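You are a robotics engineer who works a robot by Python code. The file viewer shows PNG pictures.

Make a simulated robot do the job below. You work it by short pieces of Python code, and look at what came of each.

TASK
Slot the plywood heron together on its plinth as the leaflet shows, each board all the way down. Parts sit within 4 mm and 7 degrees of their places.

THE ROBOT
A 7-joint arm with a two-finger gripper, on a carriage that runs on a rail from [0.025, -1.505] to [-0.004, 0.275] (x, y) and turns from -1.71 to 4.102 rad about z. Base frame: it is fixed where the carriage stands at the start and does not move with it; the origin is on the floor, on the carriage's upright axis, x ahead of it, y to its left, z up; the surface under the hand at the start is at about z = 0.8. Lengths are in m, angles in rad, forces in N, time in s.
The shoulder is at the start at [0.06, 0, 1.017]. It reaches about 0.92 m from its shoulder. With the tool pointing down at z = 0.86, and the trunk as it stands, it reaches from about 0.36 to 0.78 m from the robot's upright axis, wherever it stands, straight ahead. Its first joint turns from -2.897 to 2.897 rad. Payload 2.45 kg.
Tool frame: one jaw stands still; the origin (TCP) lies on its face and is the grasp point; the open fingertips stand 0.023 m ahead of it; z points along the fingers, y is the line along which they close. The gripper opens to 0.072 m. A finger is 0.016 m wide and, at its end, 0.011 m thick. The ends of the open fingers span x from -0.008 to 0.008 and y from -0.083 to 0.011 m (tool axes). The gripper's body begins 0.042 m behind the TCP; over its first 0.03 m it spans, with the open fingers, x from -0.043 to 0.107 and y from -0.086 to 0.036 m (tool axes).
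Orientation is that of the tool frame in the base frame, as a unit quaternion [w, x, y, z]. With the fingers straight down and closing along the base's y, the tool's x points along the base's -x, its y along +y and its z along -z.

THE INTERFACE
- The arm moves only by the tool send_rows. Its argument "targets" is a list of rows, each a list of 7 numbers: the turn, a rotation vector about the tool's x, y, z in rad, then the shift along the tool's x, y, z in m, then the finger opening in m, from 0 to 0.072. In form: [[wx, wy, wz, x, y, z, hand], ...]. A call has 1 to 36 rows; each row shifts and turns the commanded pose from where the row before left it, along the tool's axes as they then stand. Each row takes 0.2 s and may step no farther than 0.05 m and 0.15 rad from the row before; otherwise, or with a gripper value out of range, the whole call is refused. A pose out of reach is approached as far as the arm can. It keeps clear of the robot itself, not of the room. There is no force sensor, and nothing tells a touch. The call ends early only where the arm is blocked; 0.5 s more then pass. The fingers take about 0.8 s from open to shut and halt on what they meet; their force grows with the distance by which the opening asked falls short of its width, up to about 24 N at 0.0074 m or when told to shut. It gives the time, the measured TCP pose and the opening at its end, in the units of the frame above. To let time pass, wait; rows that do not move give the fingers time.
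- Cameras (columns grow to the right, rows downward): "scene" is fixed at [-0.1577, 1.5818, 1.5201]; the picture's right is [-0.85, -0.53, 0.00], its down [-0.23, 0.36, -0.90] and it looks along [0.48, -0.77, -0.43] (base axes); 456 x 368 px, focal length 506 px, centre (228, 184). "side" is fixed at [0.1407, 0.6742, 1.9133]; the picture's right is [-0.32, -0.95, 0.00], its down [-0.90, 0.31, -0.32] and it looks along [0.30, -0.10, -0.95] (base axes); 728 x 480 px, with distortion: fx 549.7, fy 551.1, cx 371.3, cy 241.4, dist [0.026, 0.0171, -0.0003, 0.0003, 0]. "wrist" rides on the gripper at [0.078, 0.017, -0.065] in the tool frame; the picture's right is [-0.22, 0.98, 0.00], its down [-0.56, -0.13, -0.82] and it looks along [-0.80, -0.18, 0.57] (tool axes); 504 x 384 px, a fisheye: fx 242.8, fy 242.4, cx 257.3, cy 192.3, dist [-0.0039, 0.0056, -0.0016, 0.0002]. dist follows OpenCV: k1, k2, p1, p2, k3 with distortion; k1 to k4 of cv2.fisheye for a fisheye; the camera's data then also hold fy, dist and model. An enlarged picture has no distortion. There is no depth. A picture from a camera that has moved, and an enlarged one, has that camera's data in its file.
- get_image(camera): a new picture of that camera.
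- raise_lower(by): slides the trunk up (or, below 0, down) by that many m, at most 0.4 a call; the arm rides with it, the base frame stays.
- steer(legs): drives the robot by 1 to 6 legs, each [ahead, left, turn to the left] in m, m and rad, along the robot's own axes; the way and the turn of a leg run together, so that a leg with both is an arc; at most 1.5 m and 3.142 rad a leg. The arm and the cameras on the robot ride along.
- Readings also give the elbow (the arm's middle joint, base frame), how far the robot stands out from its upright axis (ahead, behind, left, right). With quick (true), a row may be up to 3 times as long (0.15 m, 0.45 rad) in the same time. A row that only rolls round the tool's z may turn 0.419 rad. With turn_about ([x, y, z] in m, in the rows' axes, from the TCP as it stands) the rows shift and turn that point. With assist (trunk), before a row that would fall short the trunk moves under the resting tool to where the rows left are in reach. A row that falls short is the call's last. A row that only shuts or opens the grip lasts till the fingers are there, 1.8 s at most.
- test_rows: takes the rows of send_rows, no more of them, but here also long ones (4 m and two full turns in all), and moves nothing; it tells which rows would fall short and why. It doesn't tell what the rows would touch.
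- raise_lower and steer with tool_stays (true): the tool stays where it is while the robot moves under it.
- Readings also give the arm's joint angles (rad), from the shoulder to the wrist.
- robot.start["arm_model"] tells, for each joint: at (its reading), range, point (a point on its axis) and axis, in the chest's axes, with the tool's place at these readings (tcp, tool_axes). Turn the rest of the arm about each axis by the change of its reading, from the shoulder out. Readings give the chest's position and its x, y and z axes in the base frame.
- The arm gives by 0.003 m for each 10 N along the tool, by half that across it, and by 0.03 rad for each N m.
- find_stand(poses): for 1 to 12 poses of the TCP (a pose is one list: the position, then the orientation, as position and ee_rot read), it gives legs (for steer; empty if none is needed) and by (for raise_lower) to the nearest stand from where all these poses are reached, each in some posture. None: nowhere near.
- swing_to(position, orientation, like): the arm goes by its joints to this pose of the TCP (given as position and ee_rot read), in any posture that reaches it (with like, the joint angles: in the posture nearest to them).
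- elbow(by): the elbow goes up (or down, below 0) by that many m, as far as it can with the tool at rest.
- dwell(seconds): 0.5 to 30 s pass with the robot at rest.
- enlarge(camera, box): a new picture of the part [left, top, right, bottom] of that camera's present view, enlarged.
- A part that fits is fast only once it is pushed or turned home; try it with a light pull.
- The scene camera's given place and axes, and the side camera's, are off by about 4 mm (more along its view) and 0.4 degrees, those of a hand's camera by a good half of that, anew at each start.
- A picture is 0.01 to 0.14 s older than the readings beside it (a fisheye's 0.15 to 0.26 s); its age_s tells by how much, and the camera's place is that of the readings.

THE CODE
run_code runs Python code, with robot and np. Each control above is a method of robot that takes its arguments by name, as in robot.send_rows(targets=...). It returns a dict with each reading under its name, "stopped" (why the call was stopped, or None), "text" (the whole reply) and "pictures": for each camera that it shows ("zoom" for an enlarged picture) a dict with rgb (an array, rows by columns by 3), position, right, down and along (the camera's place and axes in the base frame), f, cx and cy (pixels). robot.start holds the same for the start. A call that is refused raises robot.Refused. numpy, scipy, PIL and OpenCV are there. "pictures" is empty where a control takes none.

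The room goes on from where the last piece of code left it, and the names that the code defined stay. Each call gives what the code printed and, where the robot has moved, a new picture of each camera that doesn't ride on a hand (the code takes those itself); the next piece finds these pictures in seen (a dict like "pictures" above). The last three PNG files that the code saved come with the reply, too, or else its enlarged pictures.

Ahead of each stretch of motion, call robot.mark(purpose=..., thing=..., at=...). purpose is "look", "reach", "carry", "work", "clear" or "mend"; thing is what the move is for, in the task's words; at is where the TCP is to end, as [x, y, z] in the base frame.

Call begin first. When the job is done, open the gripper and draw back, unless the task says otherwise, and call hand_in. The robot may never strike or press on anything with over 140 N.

Request:
begin()

```text
The code runs in /workdir/runs/start0.
time: 0.0
position: [0.3257, 0.2562, 1.1618]
ee_rot: [0.0, 0.0, 1.0, 0.0]
finger_gap: 0.072
joint angles: [-0.696, 0.033, 0.075, 1.894, -0.415, 1.438, 0.36]
elbow: [0.0971, 0.0362, 1.4193]
trunk travel left (down, up): [-0.5, 0.09]
robot x, y, heading: [-0.0009, -0.0005, 0.006]
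stands out: [0.382, 0.228, 0.486, 1.717]
chest position: [0.0008, -0.0008, 1.0172]
chest axes: [[1.0, 0.0, 0.0], [0.0, 1.0, 0.0], [0.0, 0.0, 1.0]]
at 0 s; pictures: scene, side
```

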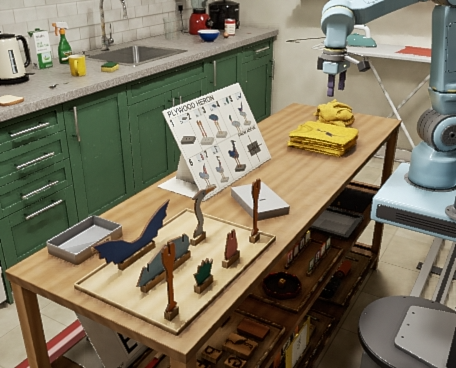

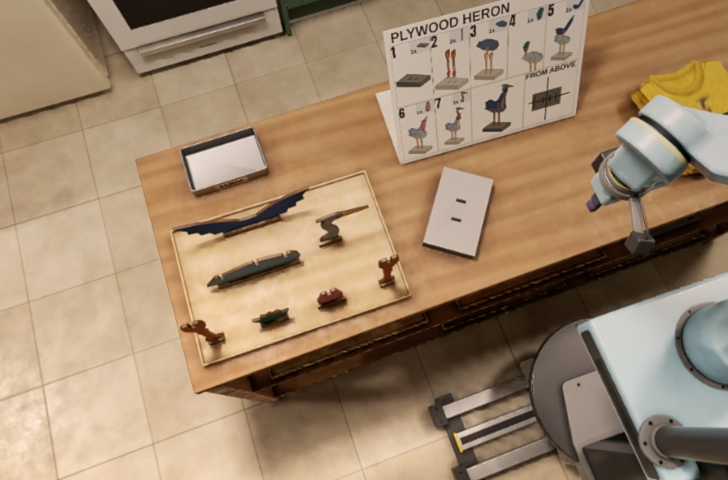

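```python
import numpy as np, cv2
from PIL import Image
print(robot.start.keys())
print(robot.start['arm_model'])
def save(p,name,scale=1):
    im=Image.fromarray(np.asarray(p['rgb']).astype(np.uint8))
    if scale!=1: im=im.resize((int(im.width*scale),int(im.height*scale)),Image.LANCZOS)
    im.save(name)
r=robot.enlarge(camera='side',box=[375,0,595,170])
print(r['text']); z=r['pictures']['zoom']; print({k:v for k,v in z.items() if k!='rgb'}, z['rgb'].shape)
save(z,'a.png')
r=robot.enlarge(camera='scene',box=[155,80,280,200])
z=r['pictures']['zoom'];save(z,'b.png')
```

```text
dict_keys(['stopped', 'text', 'time', 'position', 'ee_rot', 'finger_gap', 'joint angles', 'elbow', 'trunk travel left (down, up)', 'robot x, y, heading', 'stands out', 'chest position', 'chest axes', 'pictures', 'arm_model'])
{'at': [-0.69639, 0.03386, 0.07522, 1.89281, -0.41539, 1.43902, 0.36006], 'range': [[-2.86234, 2.86234], [-1.46608, 2.05949], [-2.56563, 2.56563], [0.03491, 2.56563], [-2.86234, 2.86234], [-2.86234, 2.86234], [-3.00197, 3.00197]], 'point': [[0.06, 0.0, -0.1684], [0.06, 0.0, 0.0], [0.0632, 0.0027, 0.1217], [0.098, 0.0355, 0.4044], [0.1772, 0.1126, 0.4041], [0.3252, 0.2568, 0.3273], [0.3252, 0.2568, 0.2573]], 'axis': [[0.0, 0.0, -1.0], [-0.6415, 0.7672, 0.0], [0.026, 0.0217, 0.9994], [-0.6973, 0.7168, 0.0025], [0.6713, 0.6542, -0.3484], [-0.3045, 0.8109, -0.4997], [0.0, 0.0005, -1.0]], 'slides': [False, False, False, False, False, False, False], 'tcp': [0.3252, 0.2569, 0.1457], 'tool_axes': [[-1.0, 0.0007, 0.0], [0.0007, 1.0, 0.0005], [0.0, 0.0005, -1.0]]}
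2.84 times; it has an f, cx and cy of its own
{'position': array([0.1407, 0.6742, 1.9133]), 'right': array([-0.3245, -0.9459,  0.    ]), 'down': array([-0.8971,  0.3077, -0.3172]), 'along': array([ 0.3   , -0.1029, -0.9484]), 'f': 1561.5, 'cx': 42.8, 'cy': 680.0, 'age_s': 0.07} (479, 728, 3)
at 0 s; pictures: a.png, b.png
```

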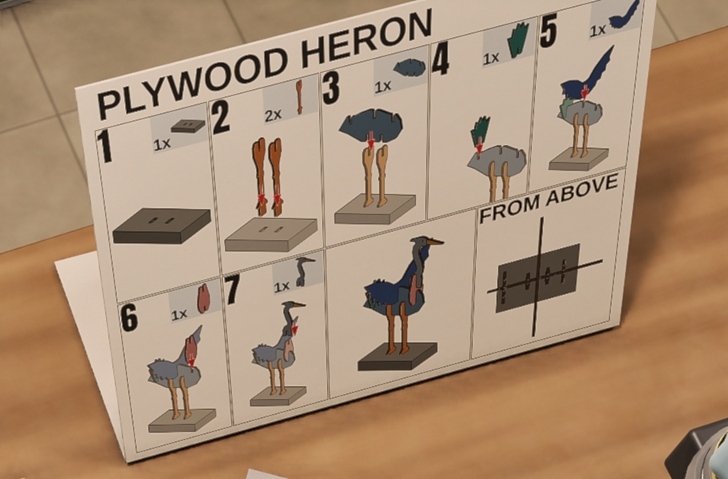

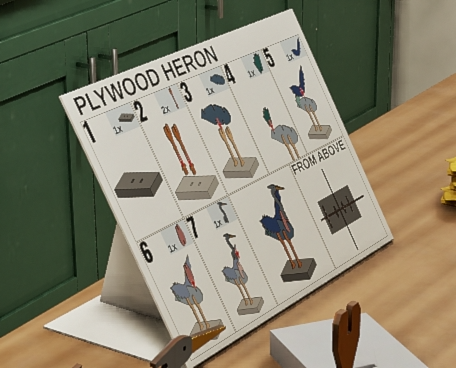

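```python
def zoom(cam,box,name=None,scale=1):
    r=robot.enlarge(camera=cam,box=box); z=r['pictures']['zoom']
    if name: save(z,name,scale)
    return z
zoom('side',[385,25,510,105],'a.png',1.6)
zoom('side',[470,0,595,82],'b.png',1.6)
zoom('side',[390,80,515,162],'c.png',1.6)
```

```text
at 0 s; pictures: a.png, b.png, c.png
```

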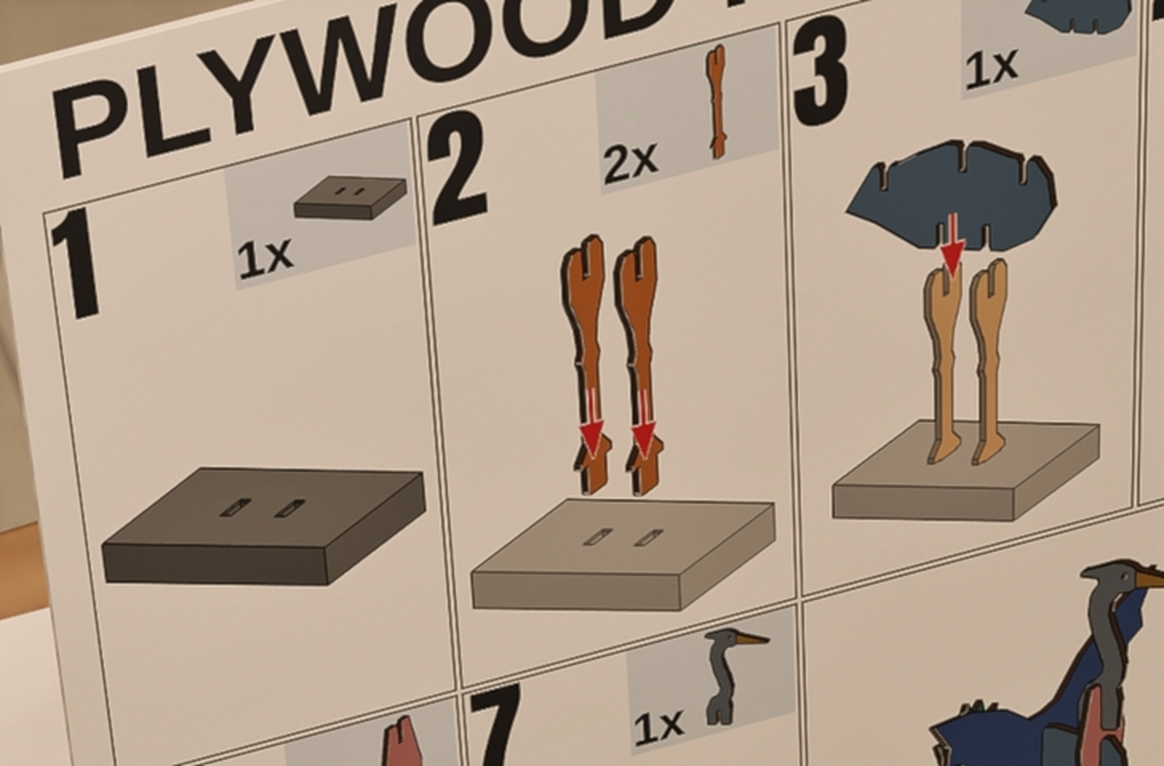

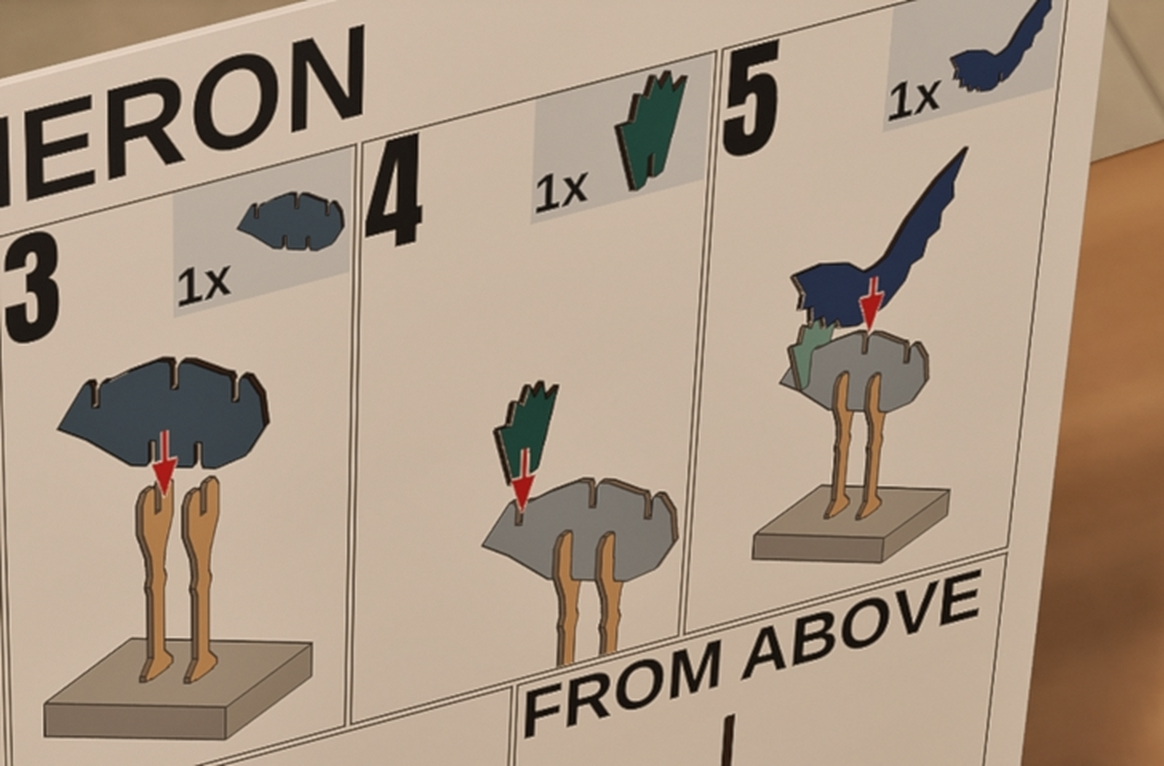

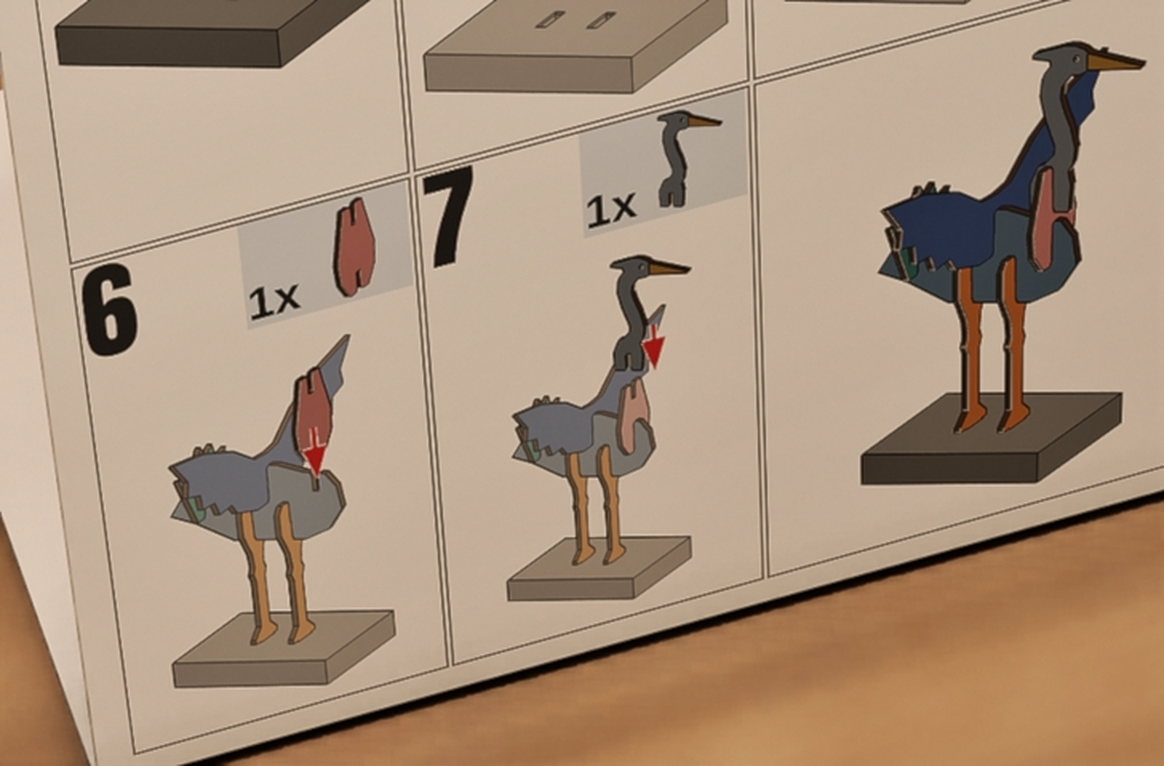

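```python
zoom('side',[465,55,590,137],'a.png',1.6)
zoom('side',[165,160,420,370],'b.png',1.6)
zoom('scene',[70,170,295,340],'c.png',2.4)
```

```text
at 0 s; pictures: a.png, b.png, c.png
```

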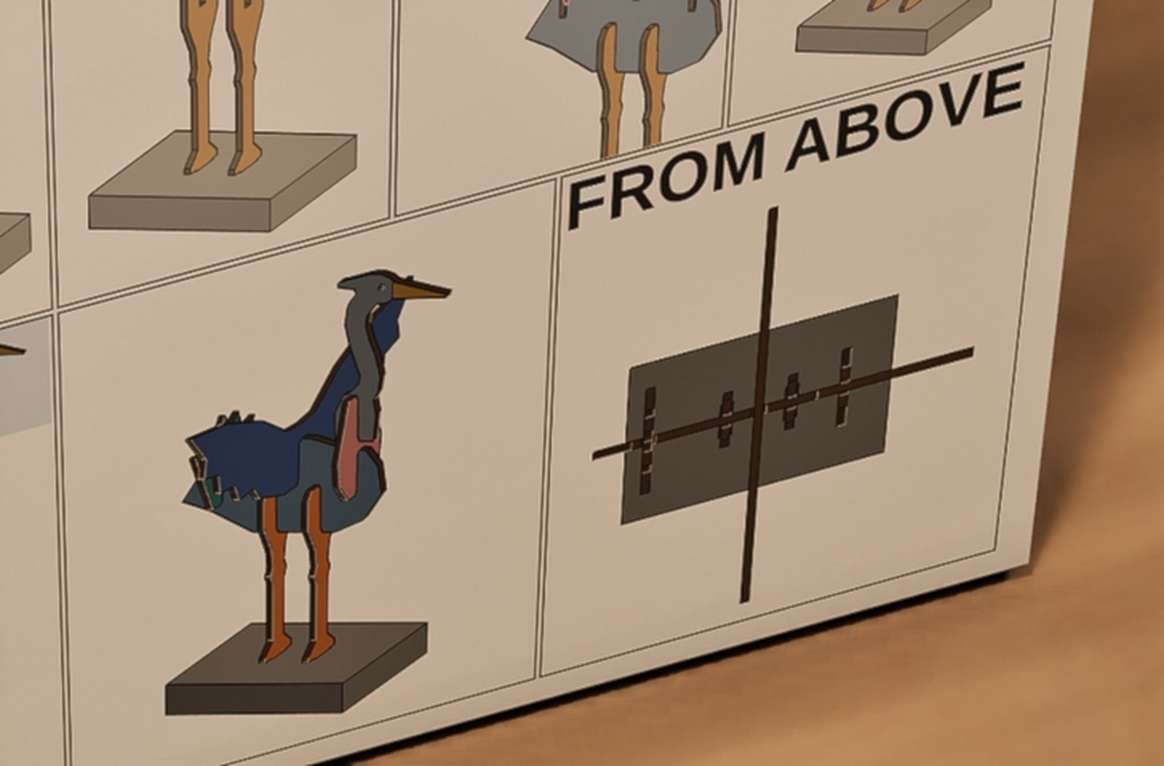

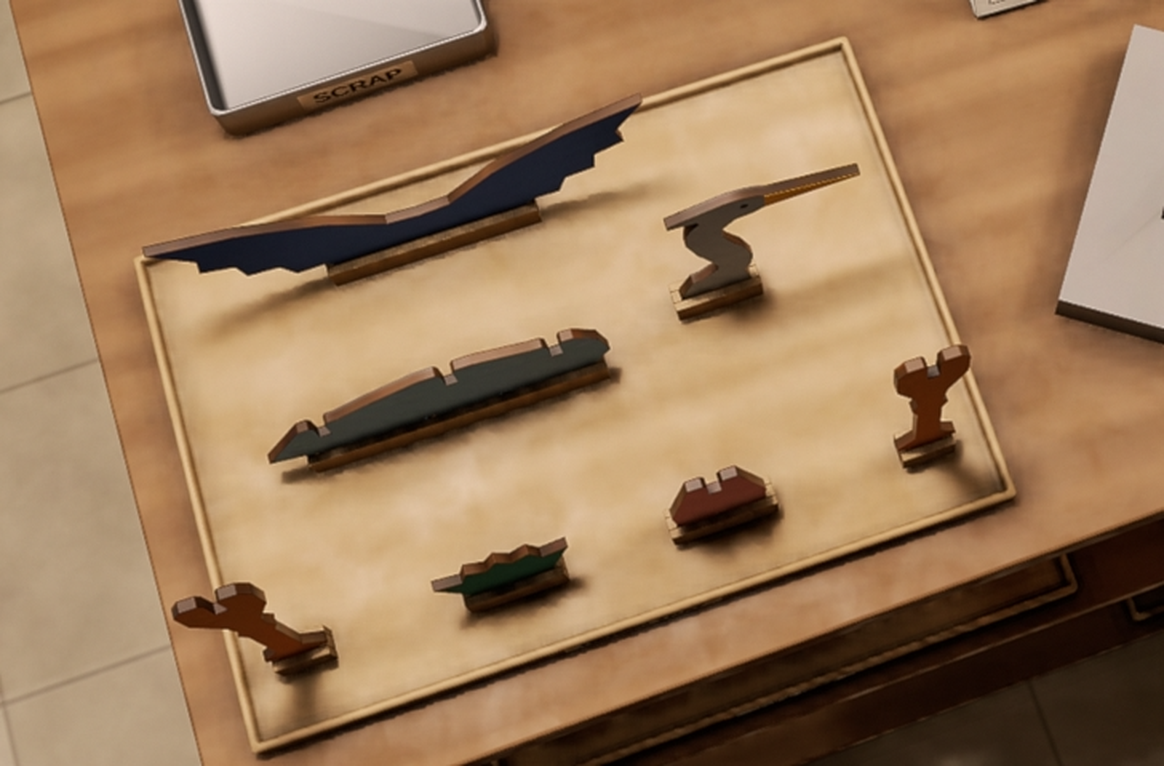

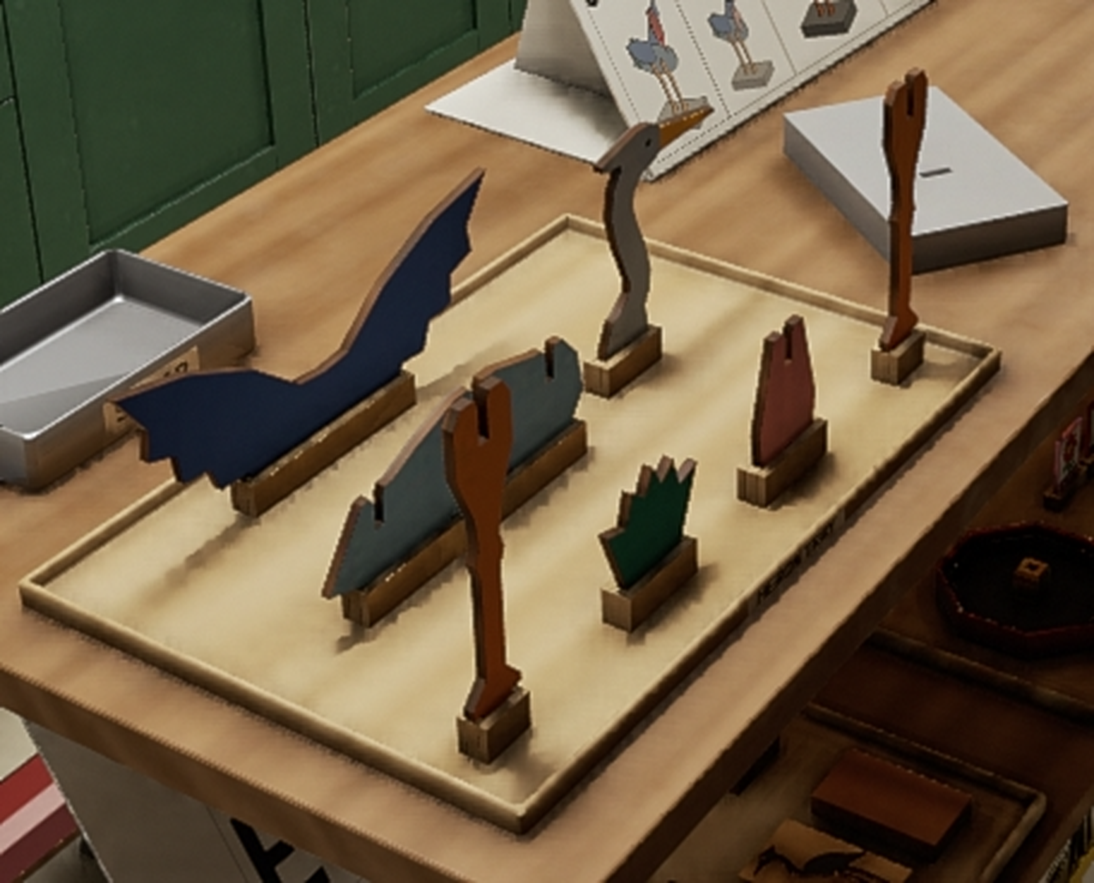

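```python
Z={}
Z['pl_side']=zoom('side',[400,160,521,262],'a.png',1.5)
Z['pl_scene']=zoom('scene',[222,170,298,231],'b.png',2.4)
for k in Z: print(k,{a:b for a,b in Z[k].items() if a!='rgb'},Z[k]['rgb'].shape)
r=robot.get_image(camera='wrist'); w=r['pictures']['wrist']; print({a:b for a,b in w.items() if a!='rgb'}); save(w,'c.png',2)
print({a:b for a,b in robot.start['pictures']['side'].items() if a!='rgb'})
print({a:b for a,b in robot.start['pictures']['scene'].items() if a!='rgb'})
```

```text
pl_side {'position': array([0.1407, 0.6742, 1.9133]), 'right': array([-0.3245, -0.9459,  0.    ]), 'down': array([-0.8971,  0.3077, -0.3172]), 'along': array([ 0.3   , -0.1029, -0.9484]), 'f': 2589.7, 'cx': -55.5, 'cy': 382.3, 'age_s': 0.07} (479, 728, 3)
pl_scene {'position': array([-0.1577,  1.5818,  1.5201]), 'right': array([-0.849 , -0.5285,  0.    ]), 'down': array([-0.2272,  0.3649, -0.9029]), 'along': array([ 0.4772, -0.7665, -0.4298]), 'f': 3033.2, 'cx': 36.0, 'cy': 85.0, 'age_s': 0.084} (368, 456, 3)
{'position': array([0.248 , 0.2728, 1.2269]), 'right': array([ 2.173e-01,  9.761e-01, -5.000e-04]), 'down': array([ 0.5608, -0.1244,  0.8185]), 'along': array([ 0.7989, -0.1781, -0.5744]), 'f': 242.8, 'cx': 257.3, 'cy': 192.3, 'fy': 242.4, 'dist': array([-0.0039,  0.0056, -0.0016,  0.0002]), 'model': 'fisheye', 'age_s': 0.223}
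{'position': array([0.1407, 0.6742, 1.9133]), 'right': array([-0.3245, -0.9459,  0.    ]), 'down': array([-0.8971,  0.3077, -0.3172]), 'along': array([ 0.3   , -0.1029, -0.9484]), 'f': 549.7, 'cx': 371.3, 'cy': 241.4, 'fy': 551.1, 'dist': array([ 0.026 ,  0.0171, -0.0003,  0.0003,  0.    ]), 'model': 'radial', 'age_s': 0.07}
{'position': array([-0.1577,  1.5818,  1.5201]), 'right': array([-0.849 , -0.5285,  0.    ]), 'down': array([-0.2272,  0.3649, -0.9029]), 'along': array([ 0.4772, -0.7665, -0.4298]), 'f': 505.5, 'cx': 228.0, 'cy': 184.0, 'age_s': 0.084}
at 0 s; pictures: a.png, b.png, c.png
```

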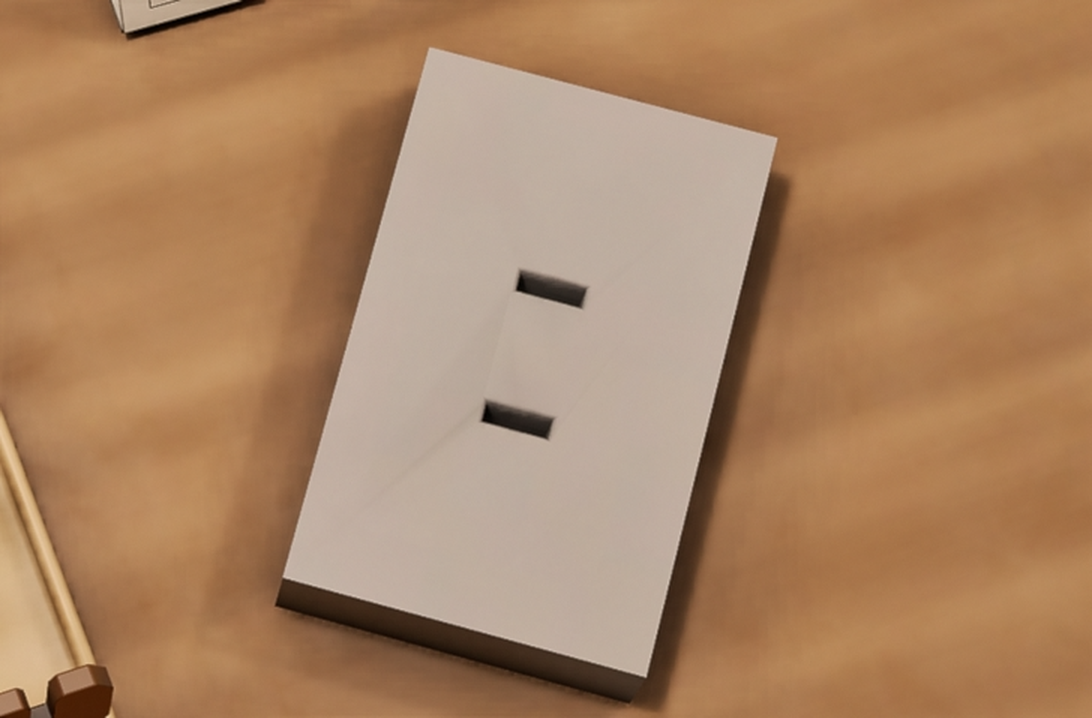

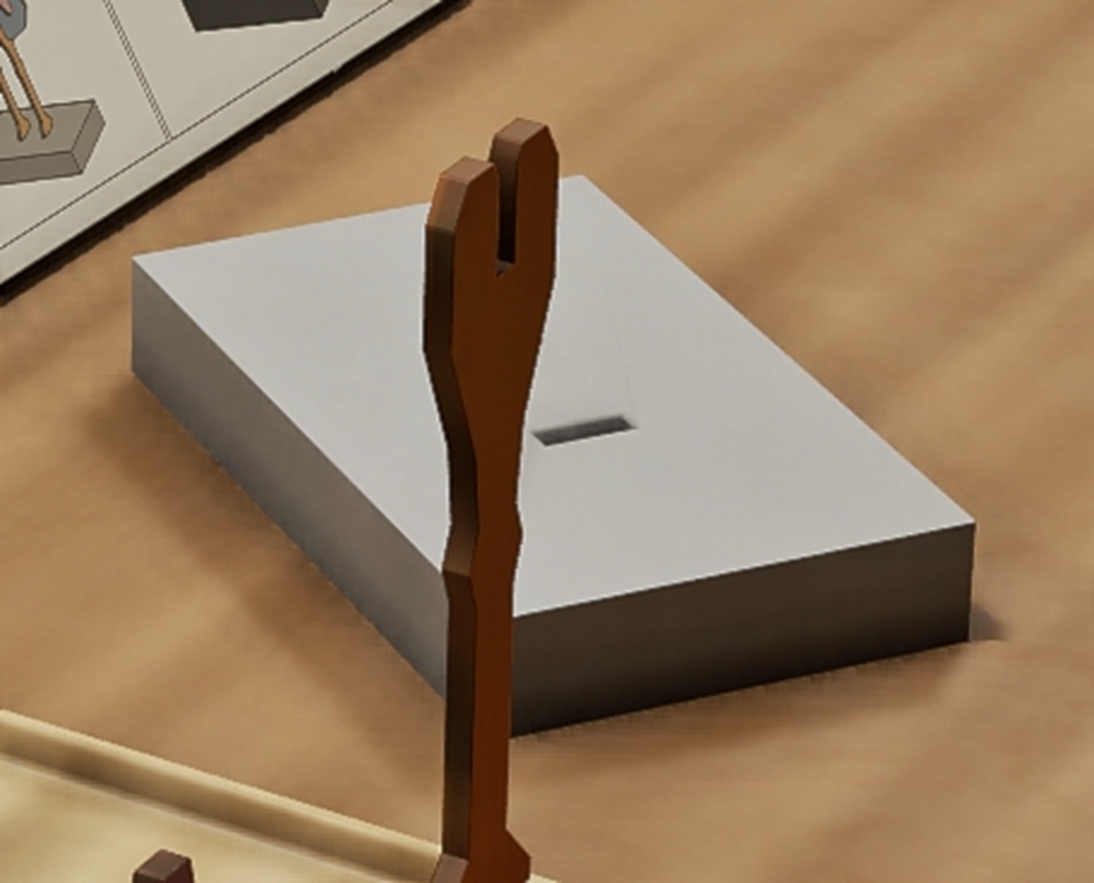

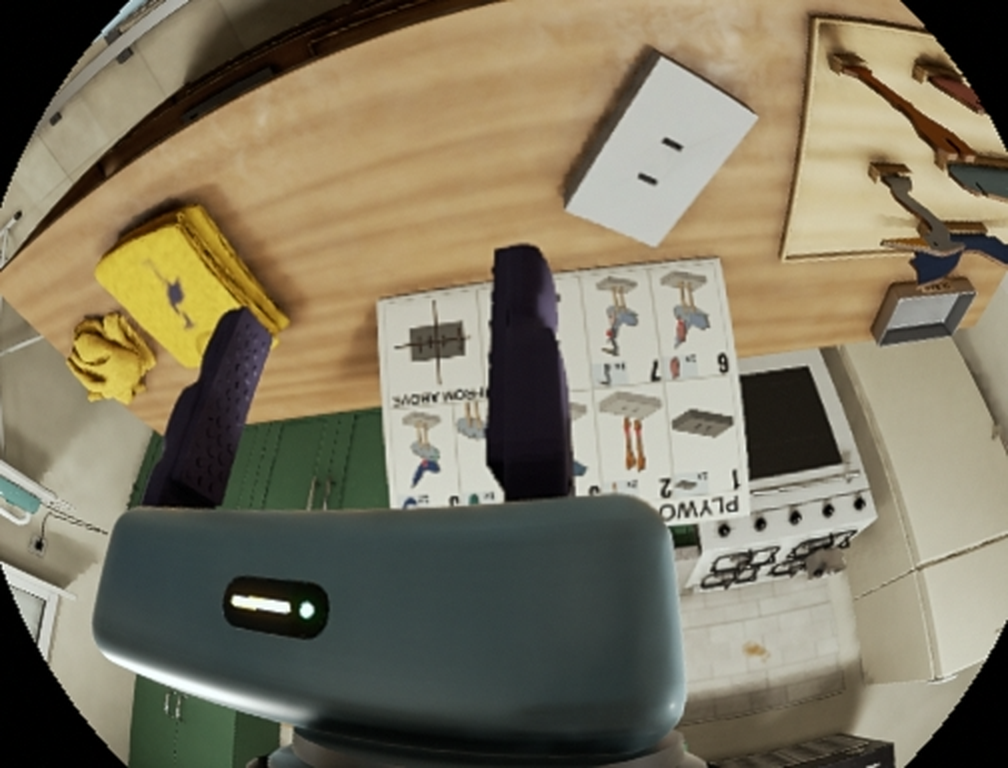

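```python
from scipy.spatial.transform import Rotation as Rot
from scipy.optimize import least_squares
from PIL import ImageDraw
def camR(p): 
    M=np.array([p['right'],p['down'],p['along']],float)
    u,s,vt=np.linalg.svd(M); return u@vt
def ray(p,uv):
    u,v=uv; fy=p.get('fy',p['f'])
    x=(u-p['cx'])/p['f']; y=(v-p['cy'])/fy
    if p.get('model')=='fisheye':
        td=np.hypot(x,y); t=td; k=p['dist']
        for i in range(20): t=td/(1+k[0]*t**2+k[1]*t**4+k[2]*t**6+k[3]*t**8)
        d=np.array([x/td*np.sin(t),y/td*np.sin(t),np.cos(t)])
    elif p.get('model')=='radial':
        q=cv2.undistortPoints(np.array([[[x,y]]],float),np.eye(3),np.array(p['dist'],float))[0,0]; d=np.array([q[0],q[1],1])
    else: d=np.array([x,y,1.])
    d=camR(p).T@d
    return np.array(p['position'],float), d/np.linalg.norm(d)
def proj(p,X):
    X=np.atleast_2d(X); c=(X-p['position'])@camR(p).T; fy=p.get('fy',p['f'])
    if p.get('model')=='fisheye':
        r=np.hypot(c[:,0],c[:,1]); t=np.arctan2(r,c[:,2]); k=p['dist']
        td=t*(1+k[0]*t**2+k[1]*t**4+k[2]*t**6+k[3]*t**8); x=c[:,0]/r*td; y=c[:,1]/r*td
    else:
        x=c[:,0]/c[:,2]; y=c[:,1]/c[:,2]
        if p.get('model')=='radial':
            k=p['dist']; r2=x*x+y*y; f=1+k[0]*r2+k[1]*r2**2+k[4]*r2**3
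            x,y=x*f+2*k[2]*x*y+k[3]*(r2+2*x*x), y*f+k[2]*(r2+2*y*y)+2*k[3]*x*y
    return np.c_[x*p['f']+p['cx'],y*fy+p['cy']]
def tri(rays):
    A=np.zeros((3,3));b=np.zeros(3)
    for o,d in rays:
        M=np.eye(3)-np.outer(d,d);A+=M;b+=M@o
    X=np.linalg.solve(A,b)
    return X,[np.linalg.norm((np.eye(3)-np.outer(d,d))@(X-o)) for o,d in rays]
def onplane(r,p0,n):
    o,d=r; return o+d*((np.array(p0)-o)@n)/(d@np.array(n))
def onz(r,z): return onplane(r,[0,0,z],np.array([0,0,1.]))
np.set_printoptions(precision=4,suppress=True,linewidth=150)
ps,pc=Z['pl_side'],Z['pl_scene']
for a,b in [((429,47),(133,257)),((777,138),(583,175)),((647,677),(975,522)),((517,420),(585,431))]:
    print(tri([ray(ps,np.array(a)/1.5),ray(pc,np.array(b)/2.4)]))
def zc(cam,cx,cy,name=None,scale=None,k=6):
    W,H={'side':(728,480),'scene':(456,368),'wrist':(504,384)}[cam]
    w,h=W/k,H/k
    l=int(round(min(max(cx-w/2,0),W-w)));t=int(round(min(max(cy-h/2,0),H-h)))
    return zoom(cam,[l,t,min(W,l+int(round(w))),min(H,t+int(round(h)))],name,scale or {'side':2,'scene':3,'wrist':2}[cam])
Z['s_wingL']=zc('side',215,220,'a.png')
Z['s_wingR']=zc('side',315,215,'b.png')
Z['s_body']=zc('side',255,275,'c.png')
```

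```text
(array([0.5984, 0.3484, 0.8186]), [np.float64(0.00033590880218334096), np.float64(0.0003359088021831943)])
(array([0.5346, 0.258 , 0.8183]), [np.float64(0.00042853462578388044), np.float64(0.0004285346257838248)])
(array([0.3867, 0.3621, 0.8179]), [np.float64(0.0002565559123900945), np.float64(0.00025655591238991736)])
(array([0.4744, 0.3683, 0.8178]), [np.float64(0.0003201307546099721), np.float64(0.00032013075460988186)])
at 0 s; pictures: a.png, b.png, c.png
```

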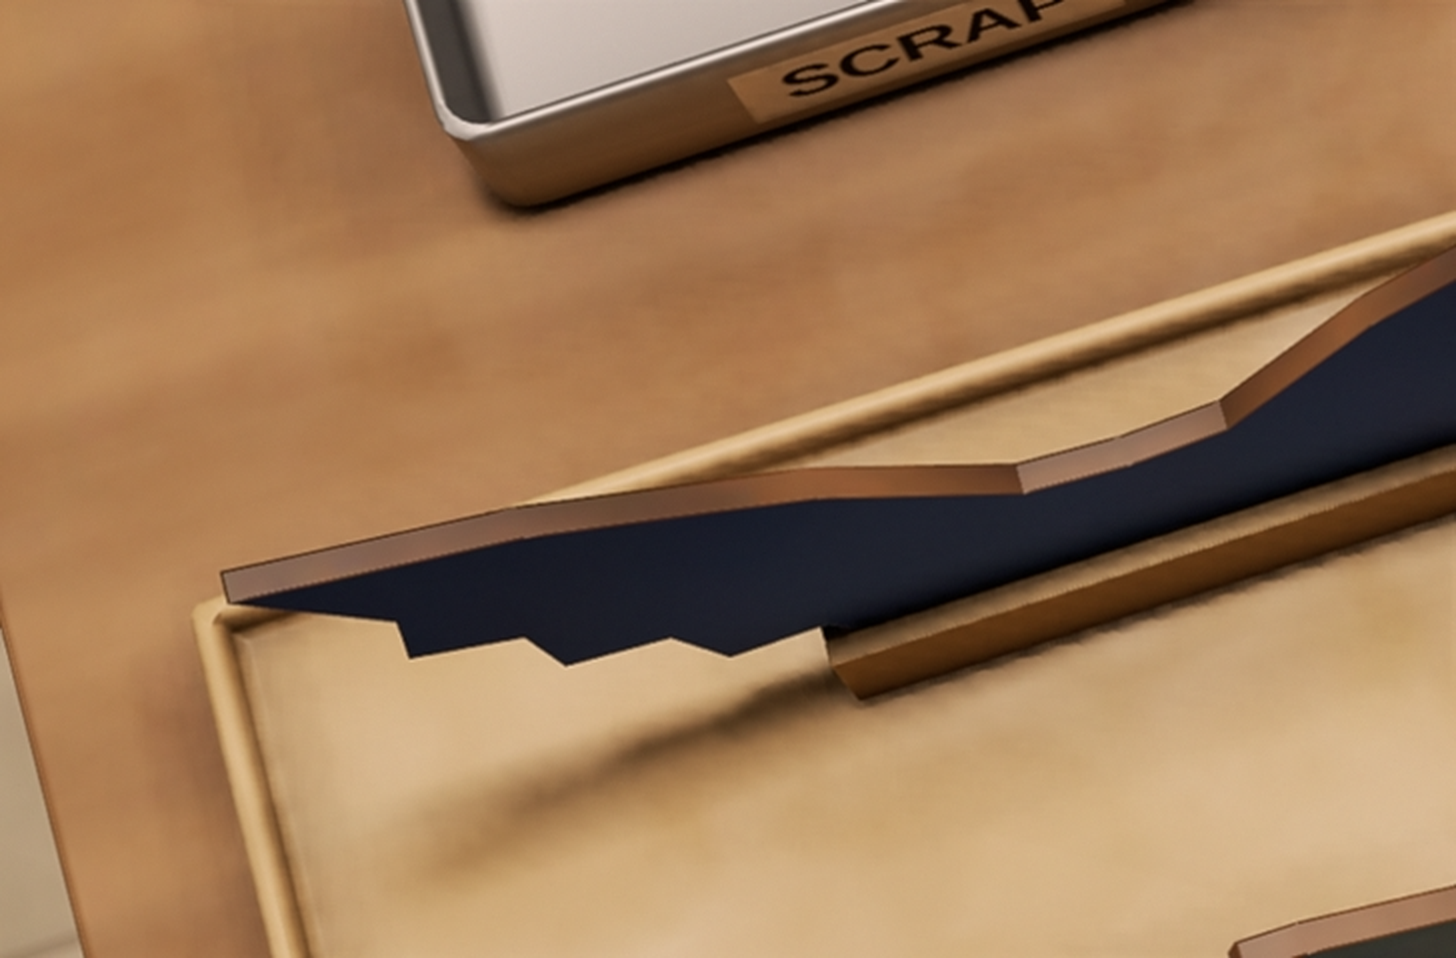

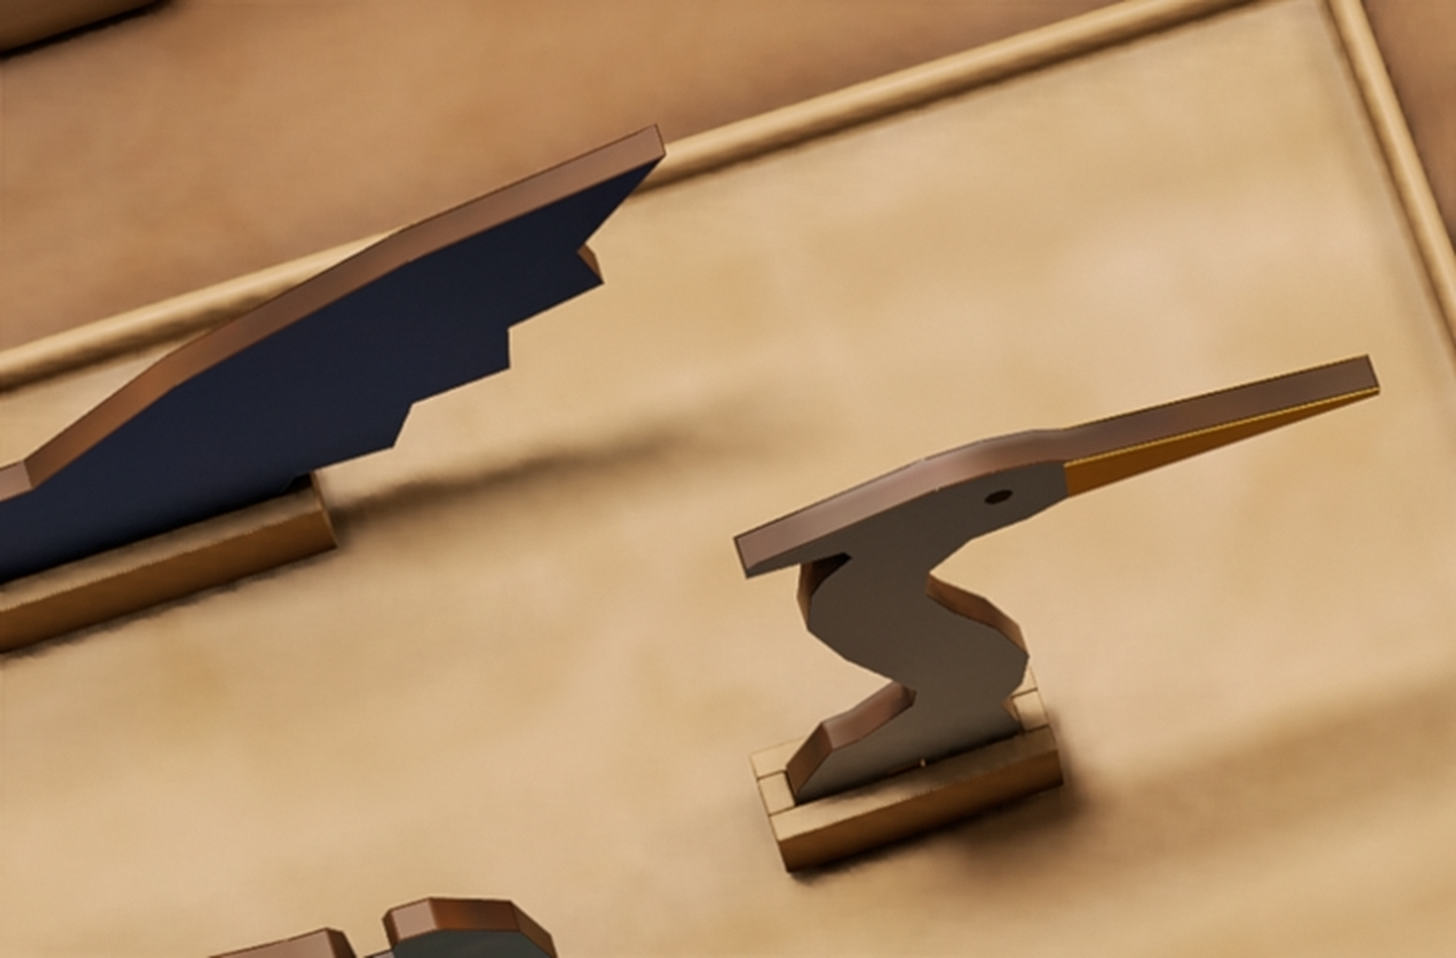

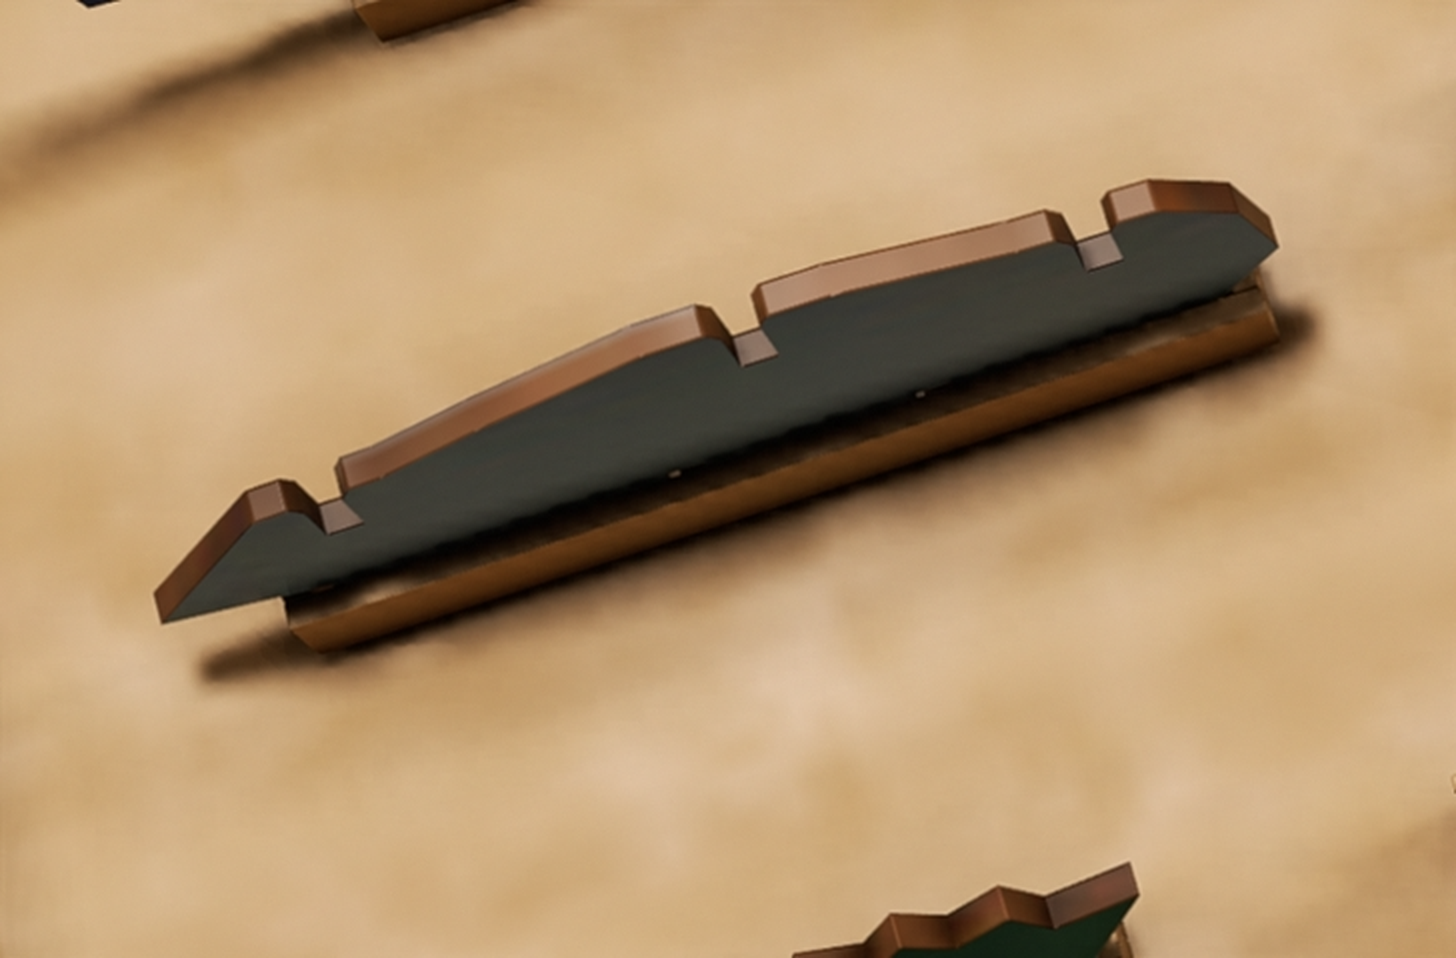

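```python
Z['s_legB']=zc('side',235,330,'a.png')
Z['s_tb']=zc('side',300,305,'b.png')
Z['s_legA']=zc('side',370,280,'c.png')
```

```text
at 0 s; pictures: a.png, b.png, c.png
```

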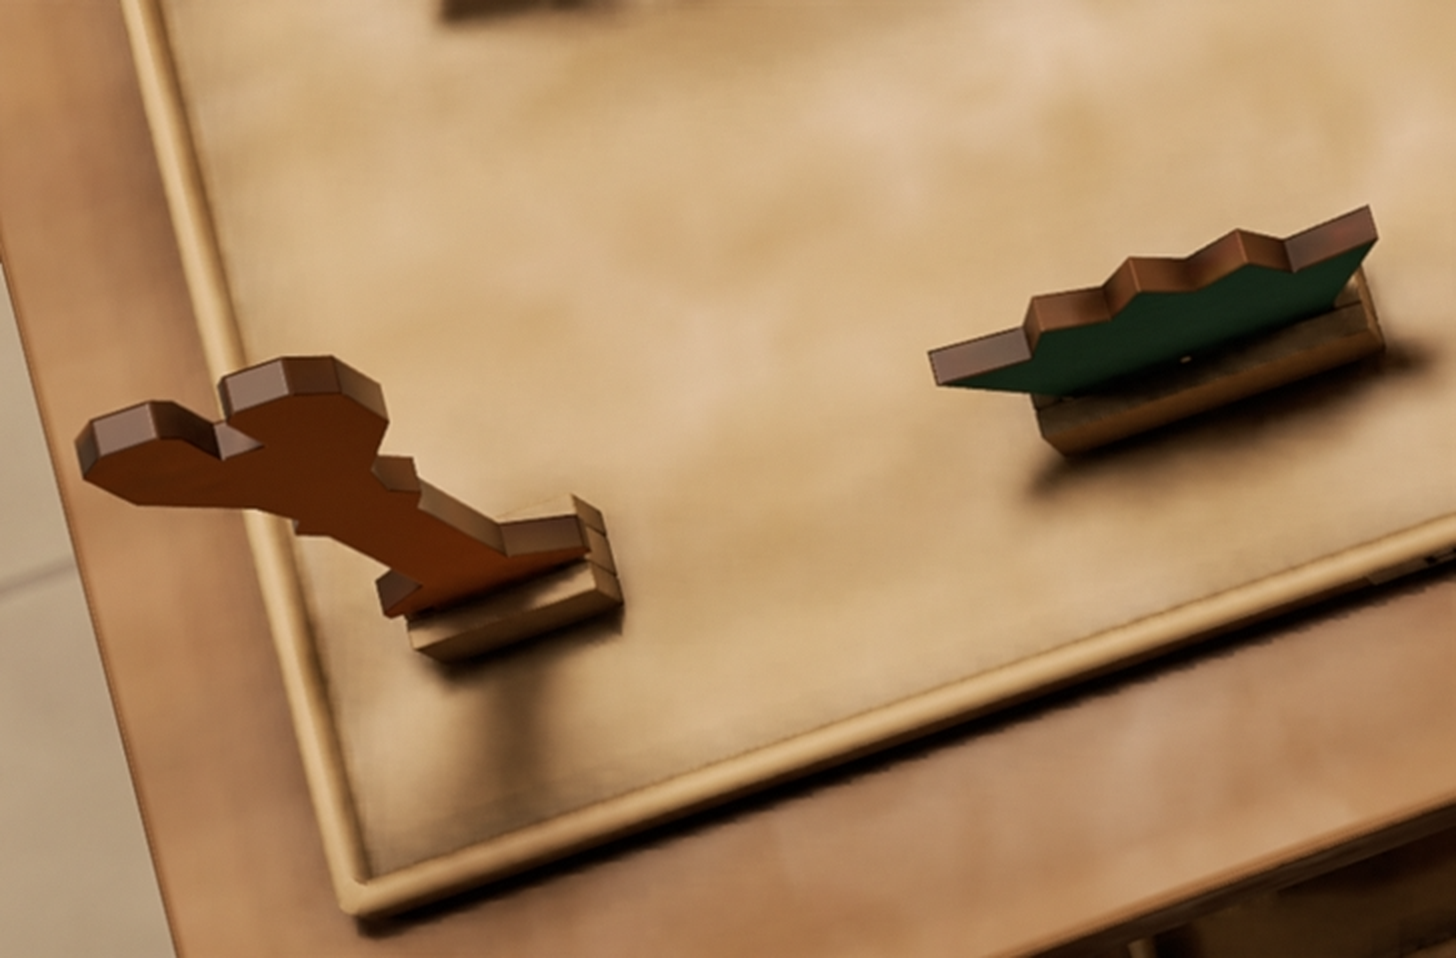

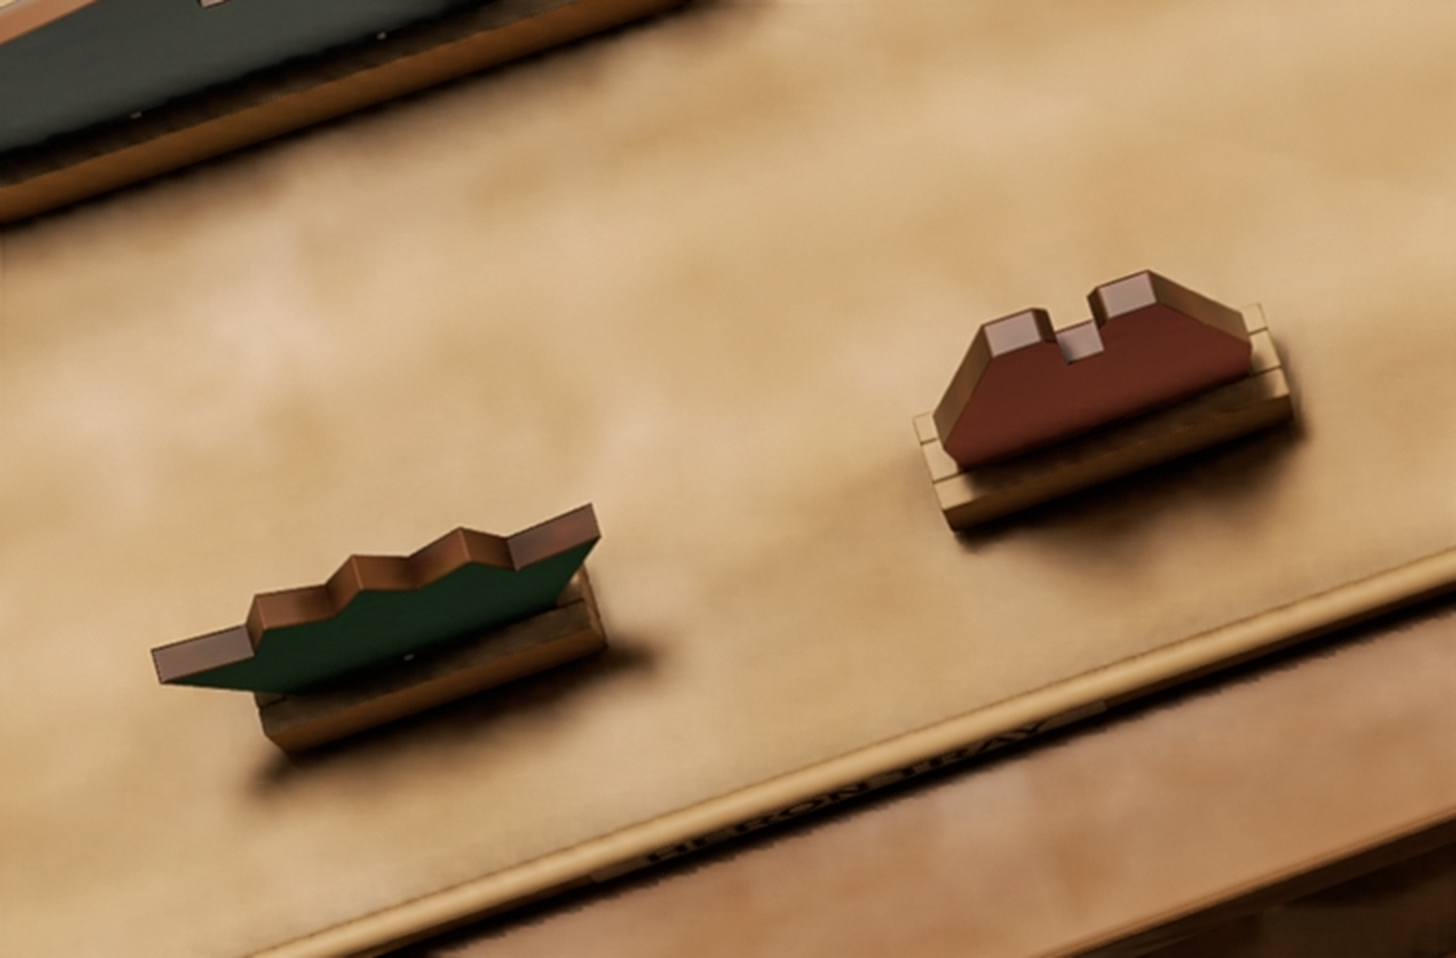

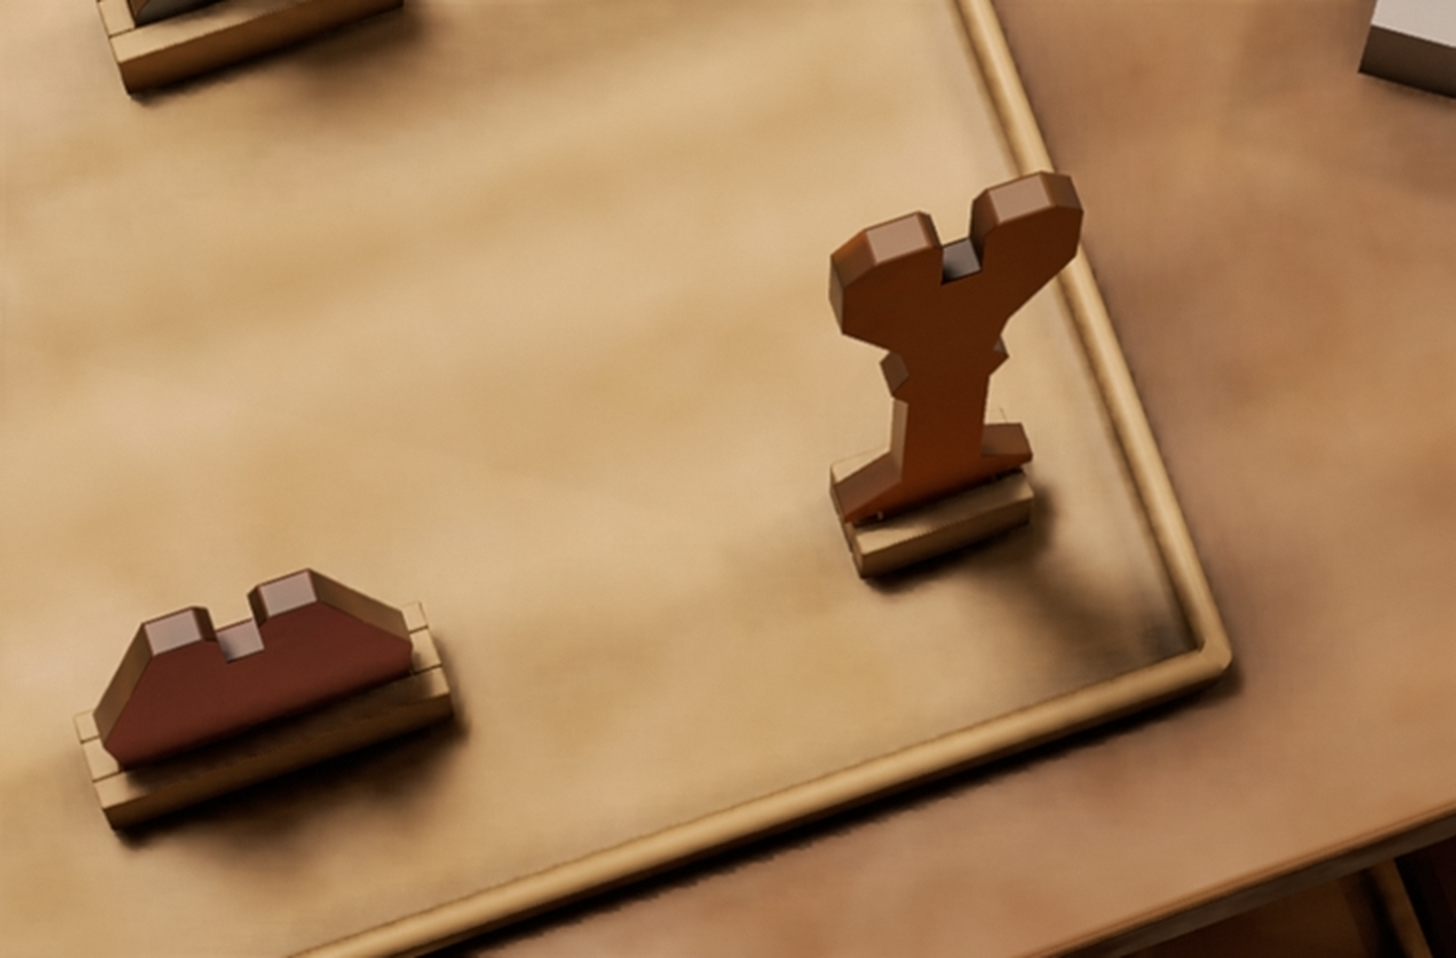

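```python
Z['c_wingL']=zc('scene',122,255,'a.png')
Z['c_wingR']=zc('scene',180,220,'b.png')
Z['c_body']=zc('scene',165,265,'c.png')
```

```text
at 0 s; pictures: a.png, b.png, c.png
```

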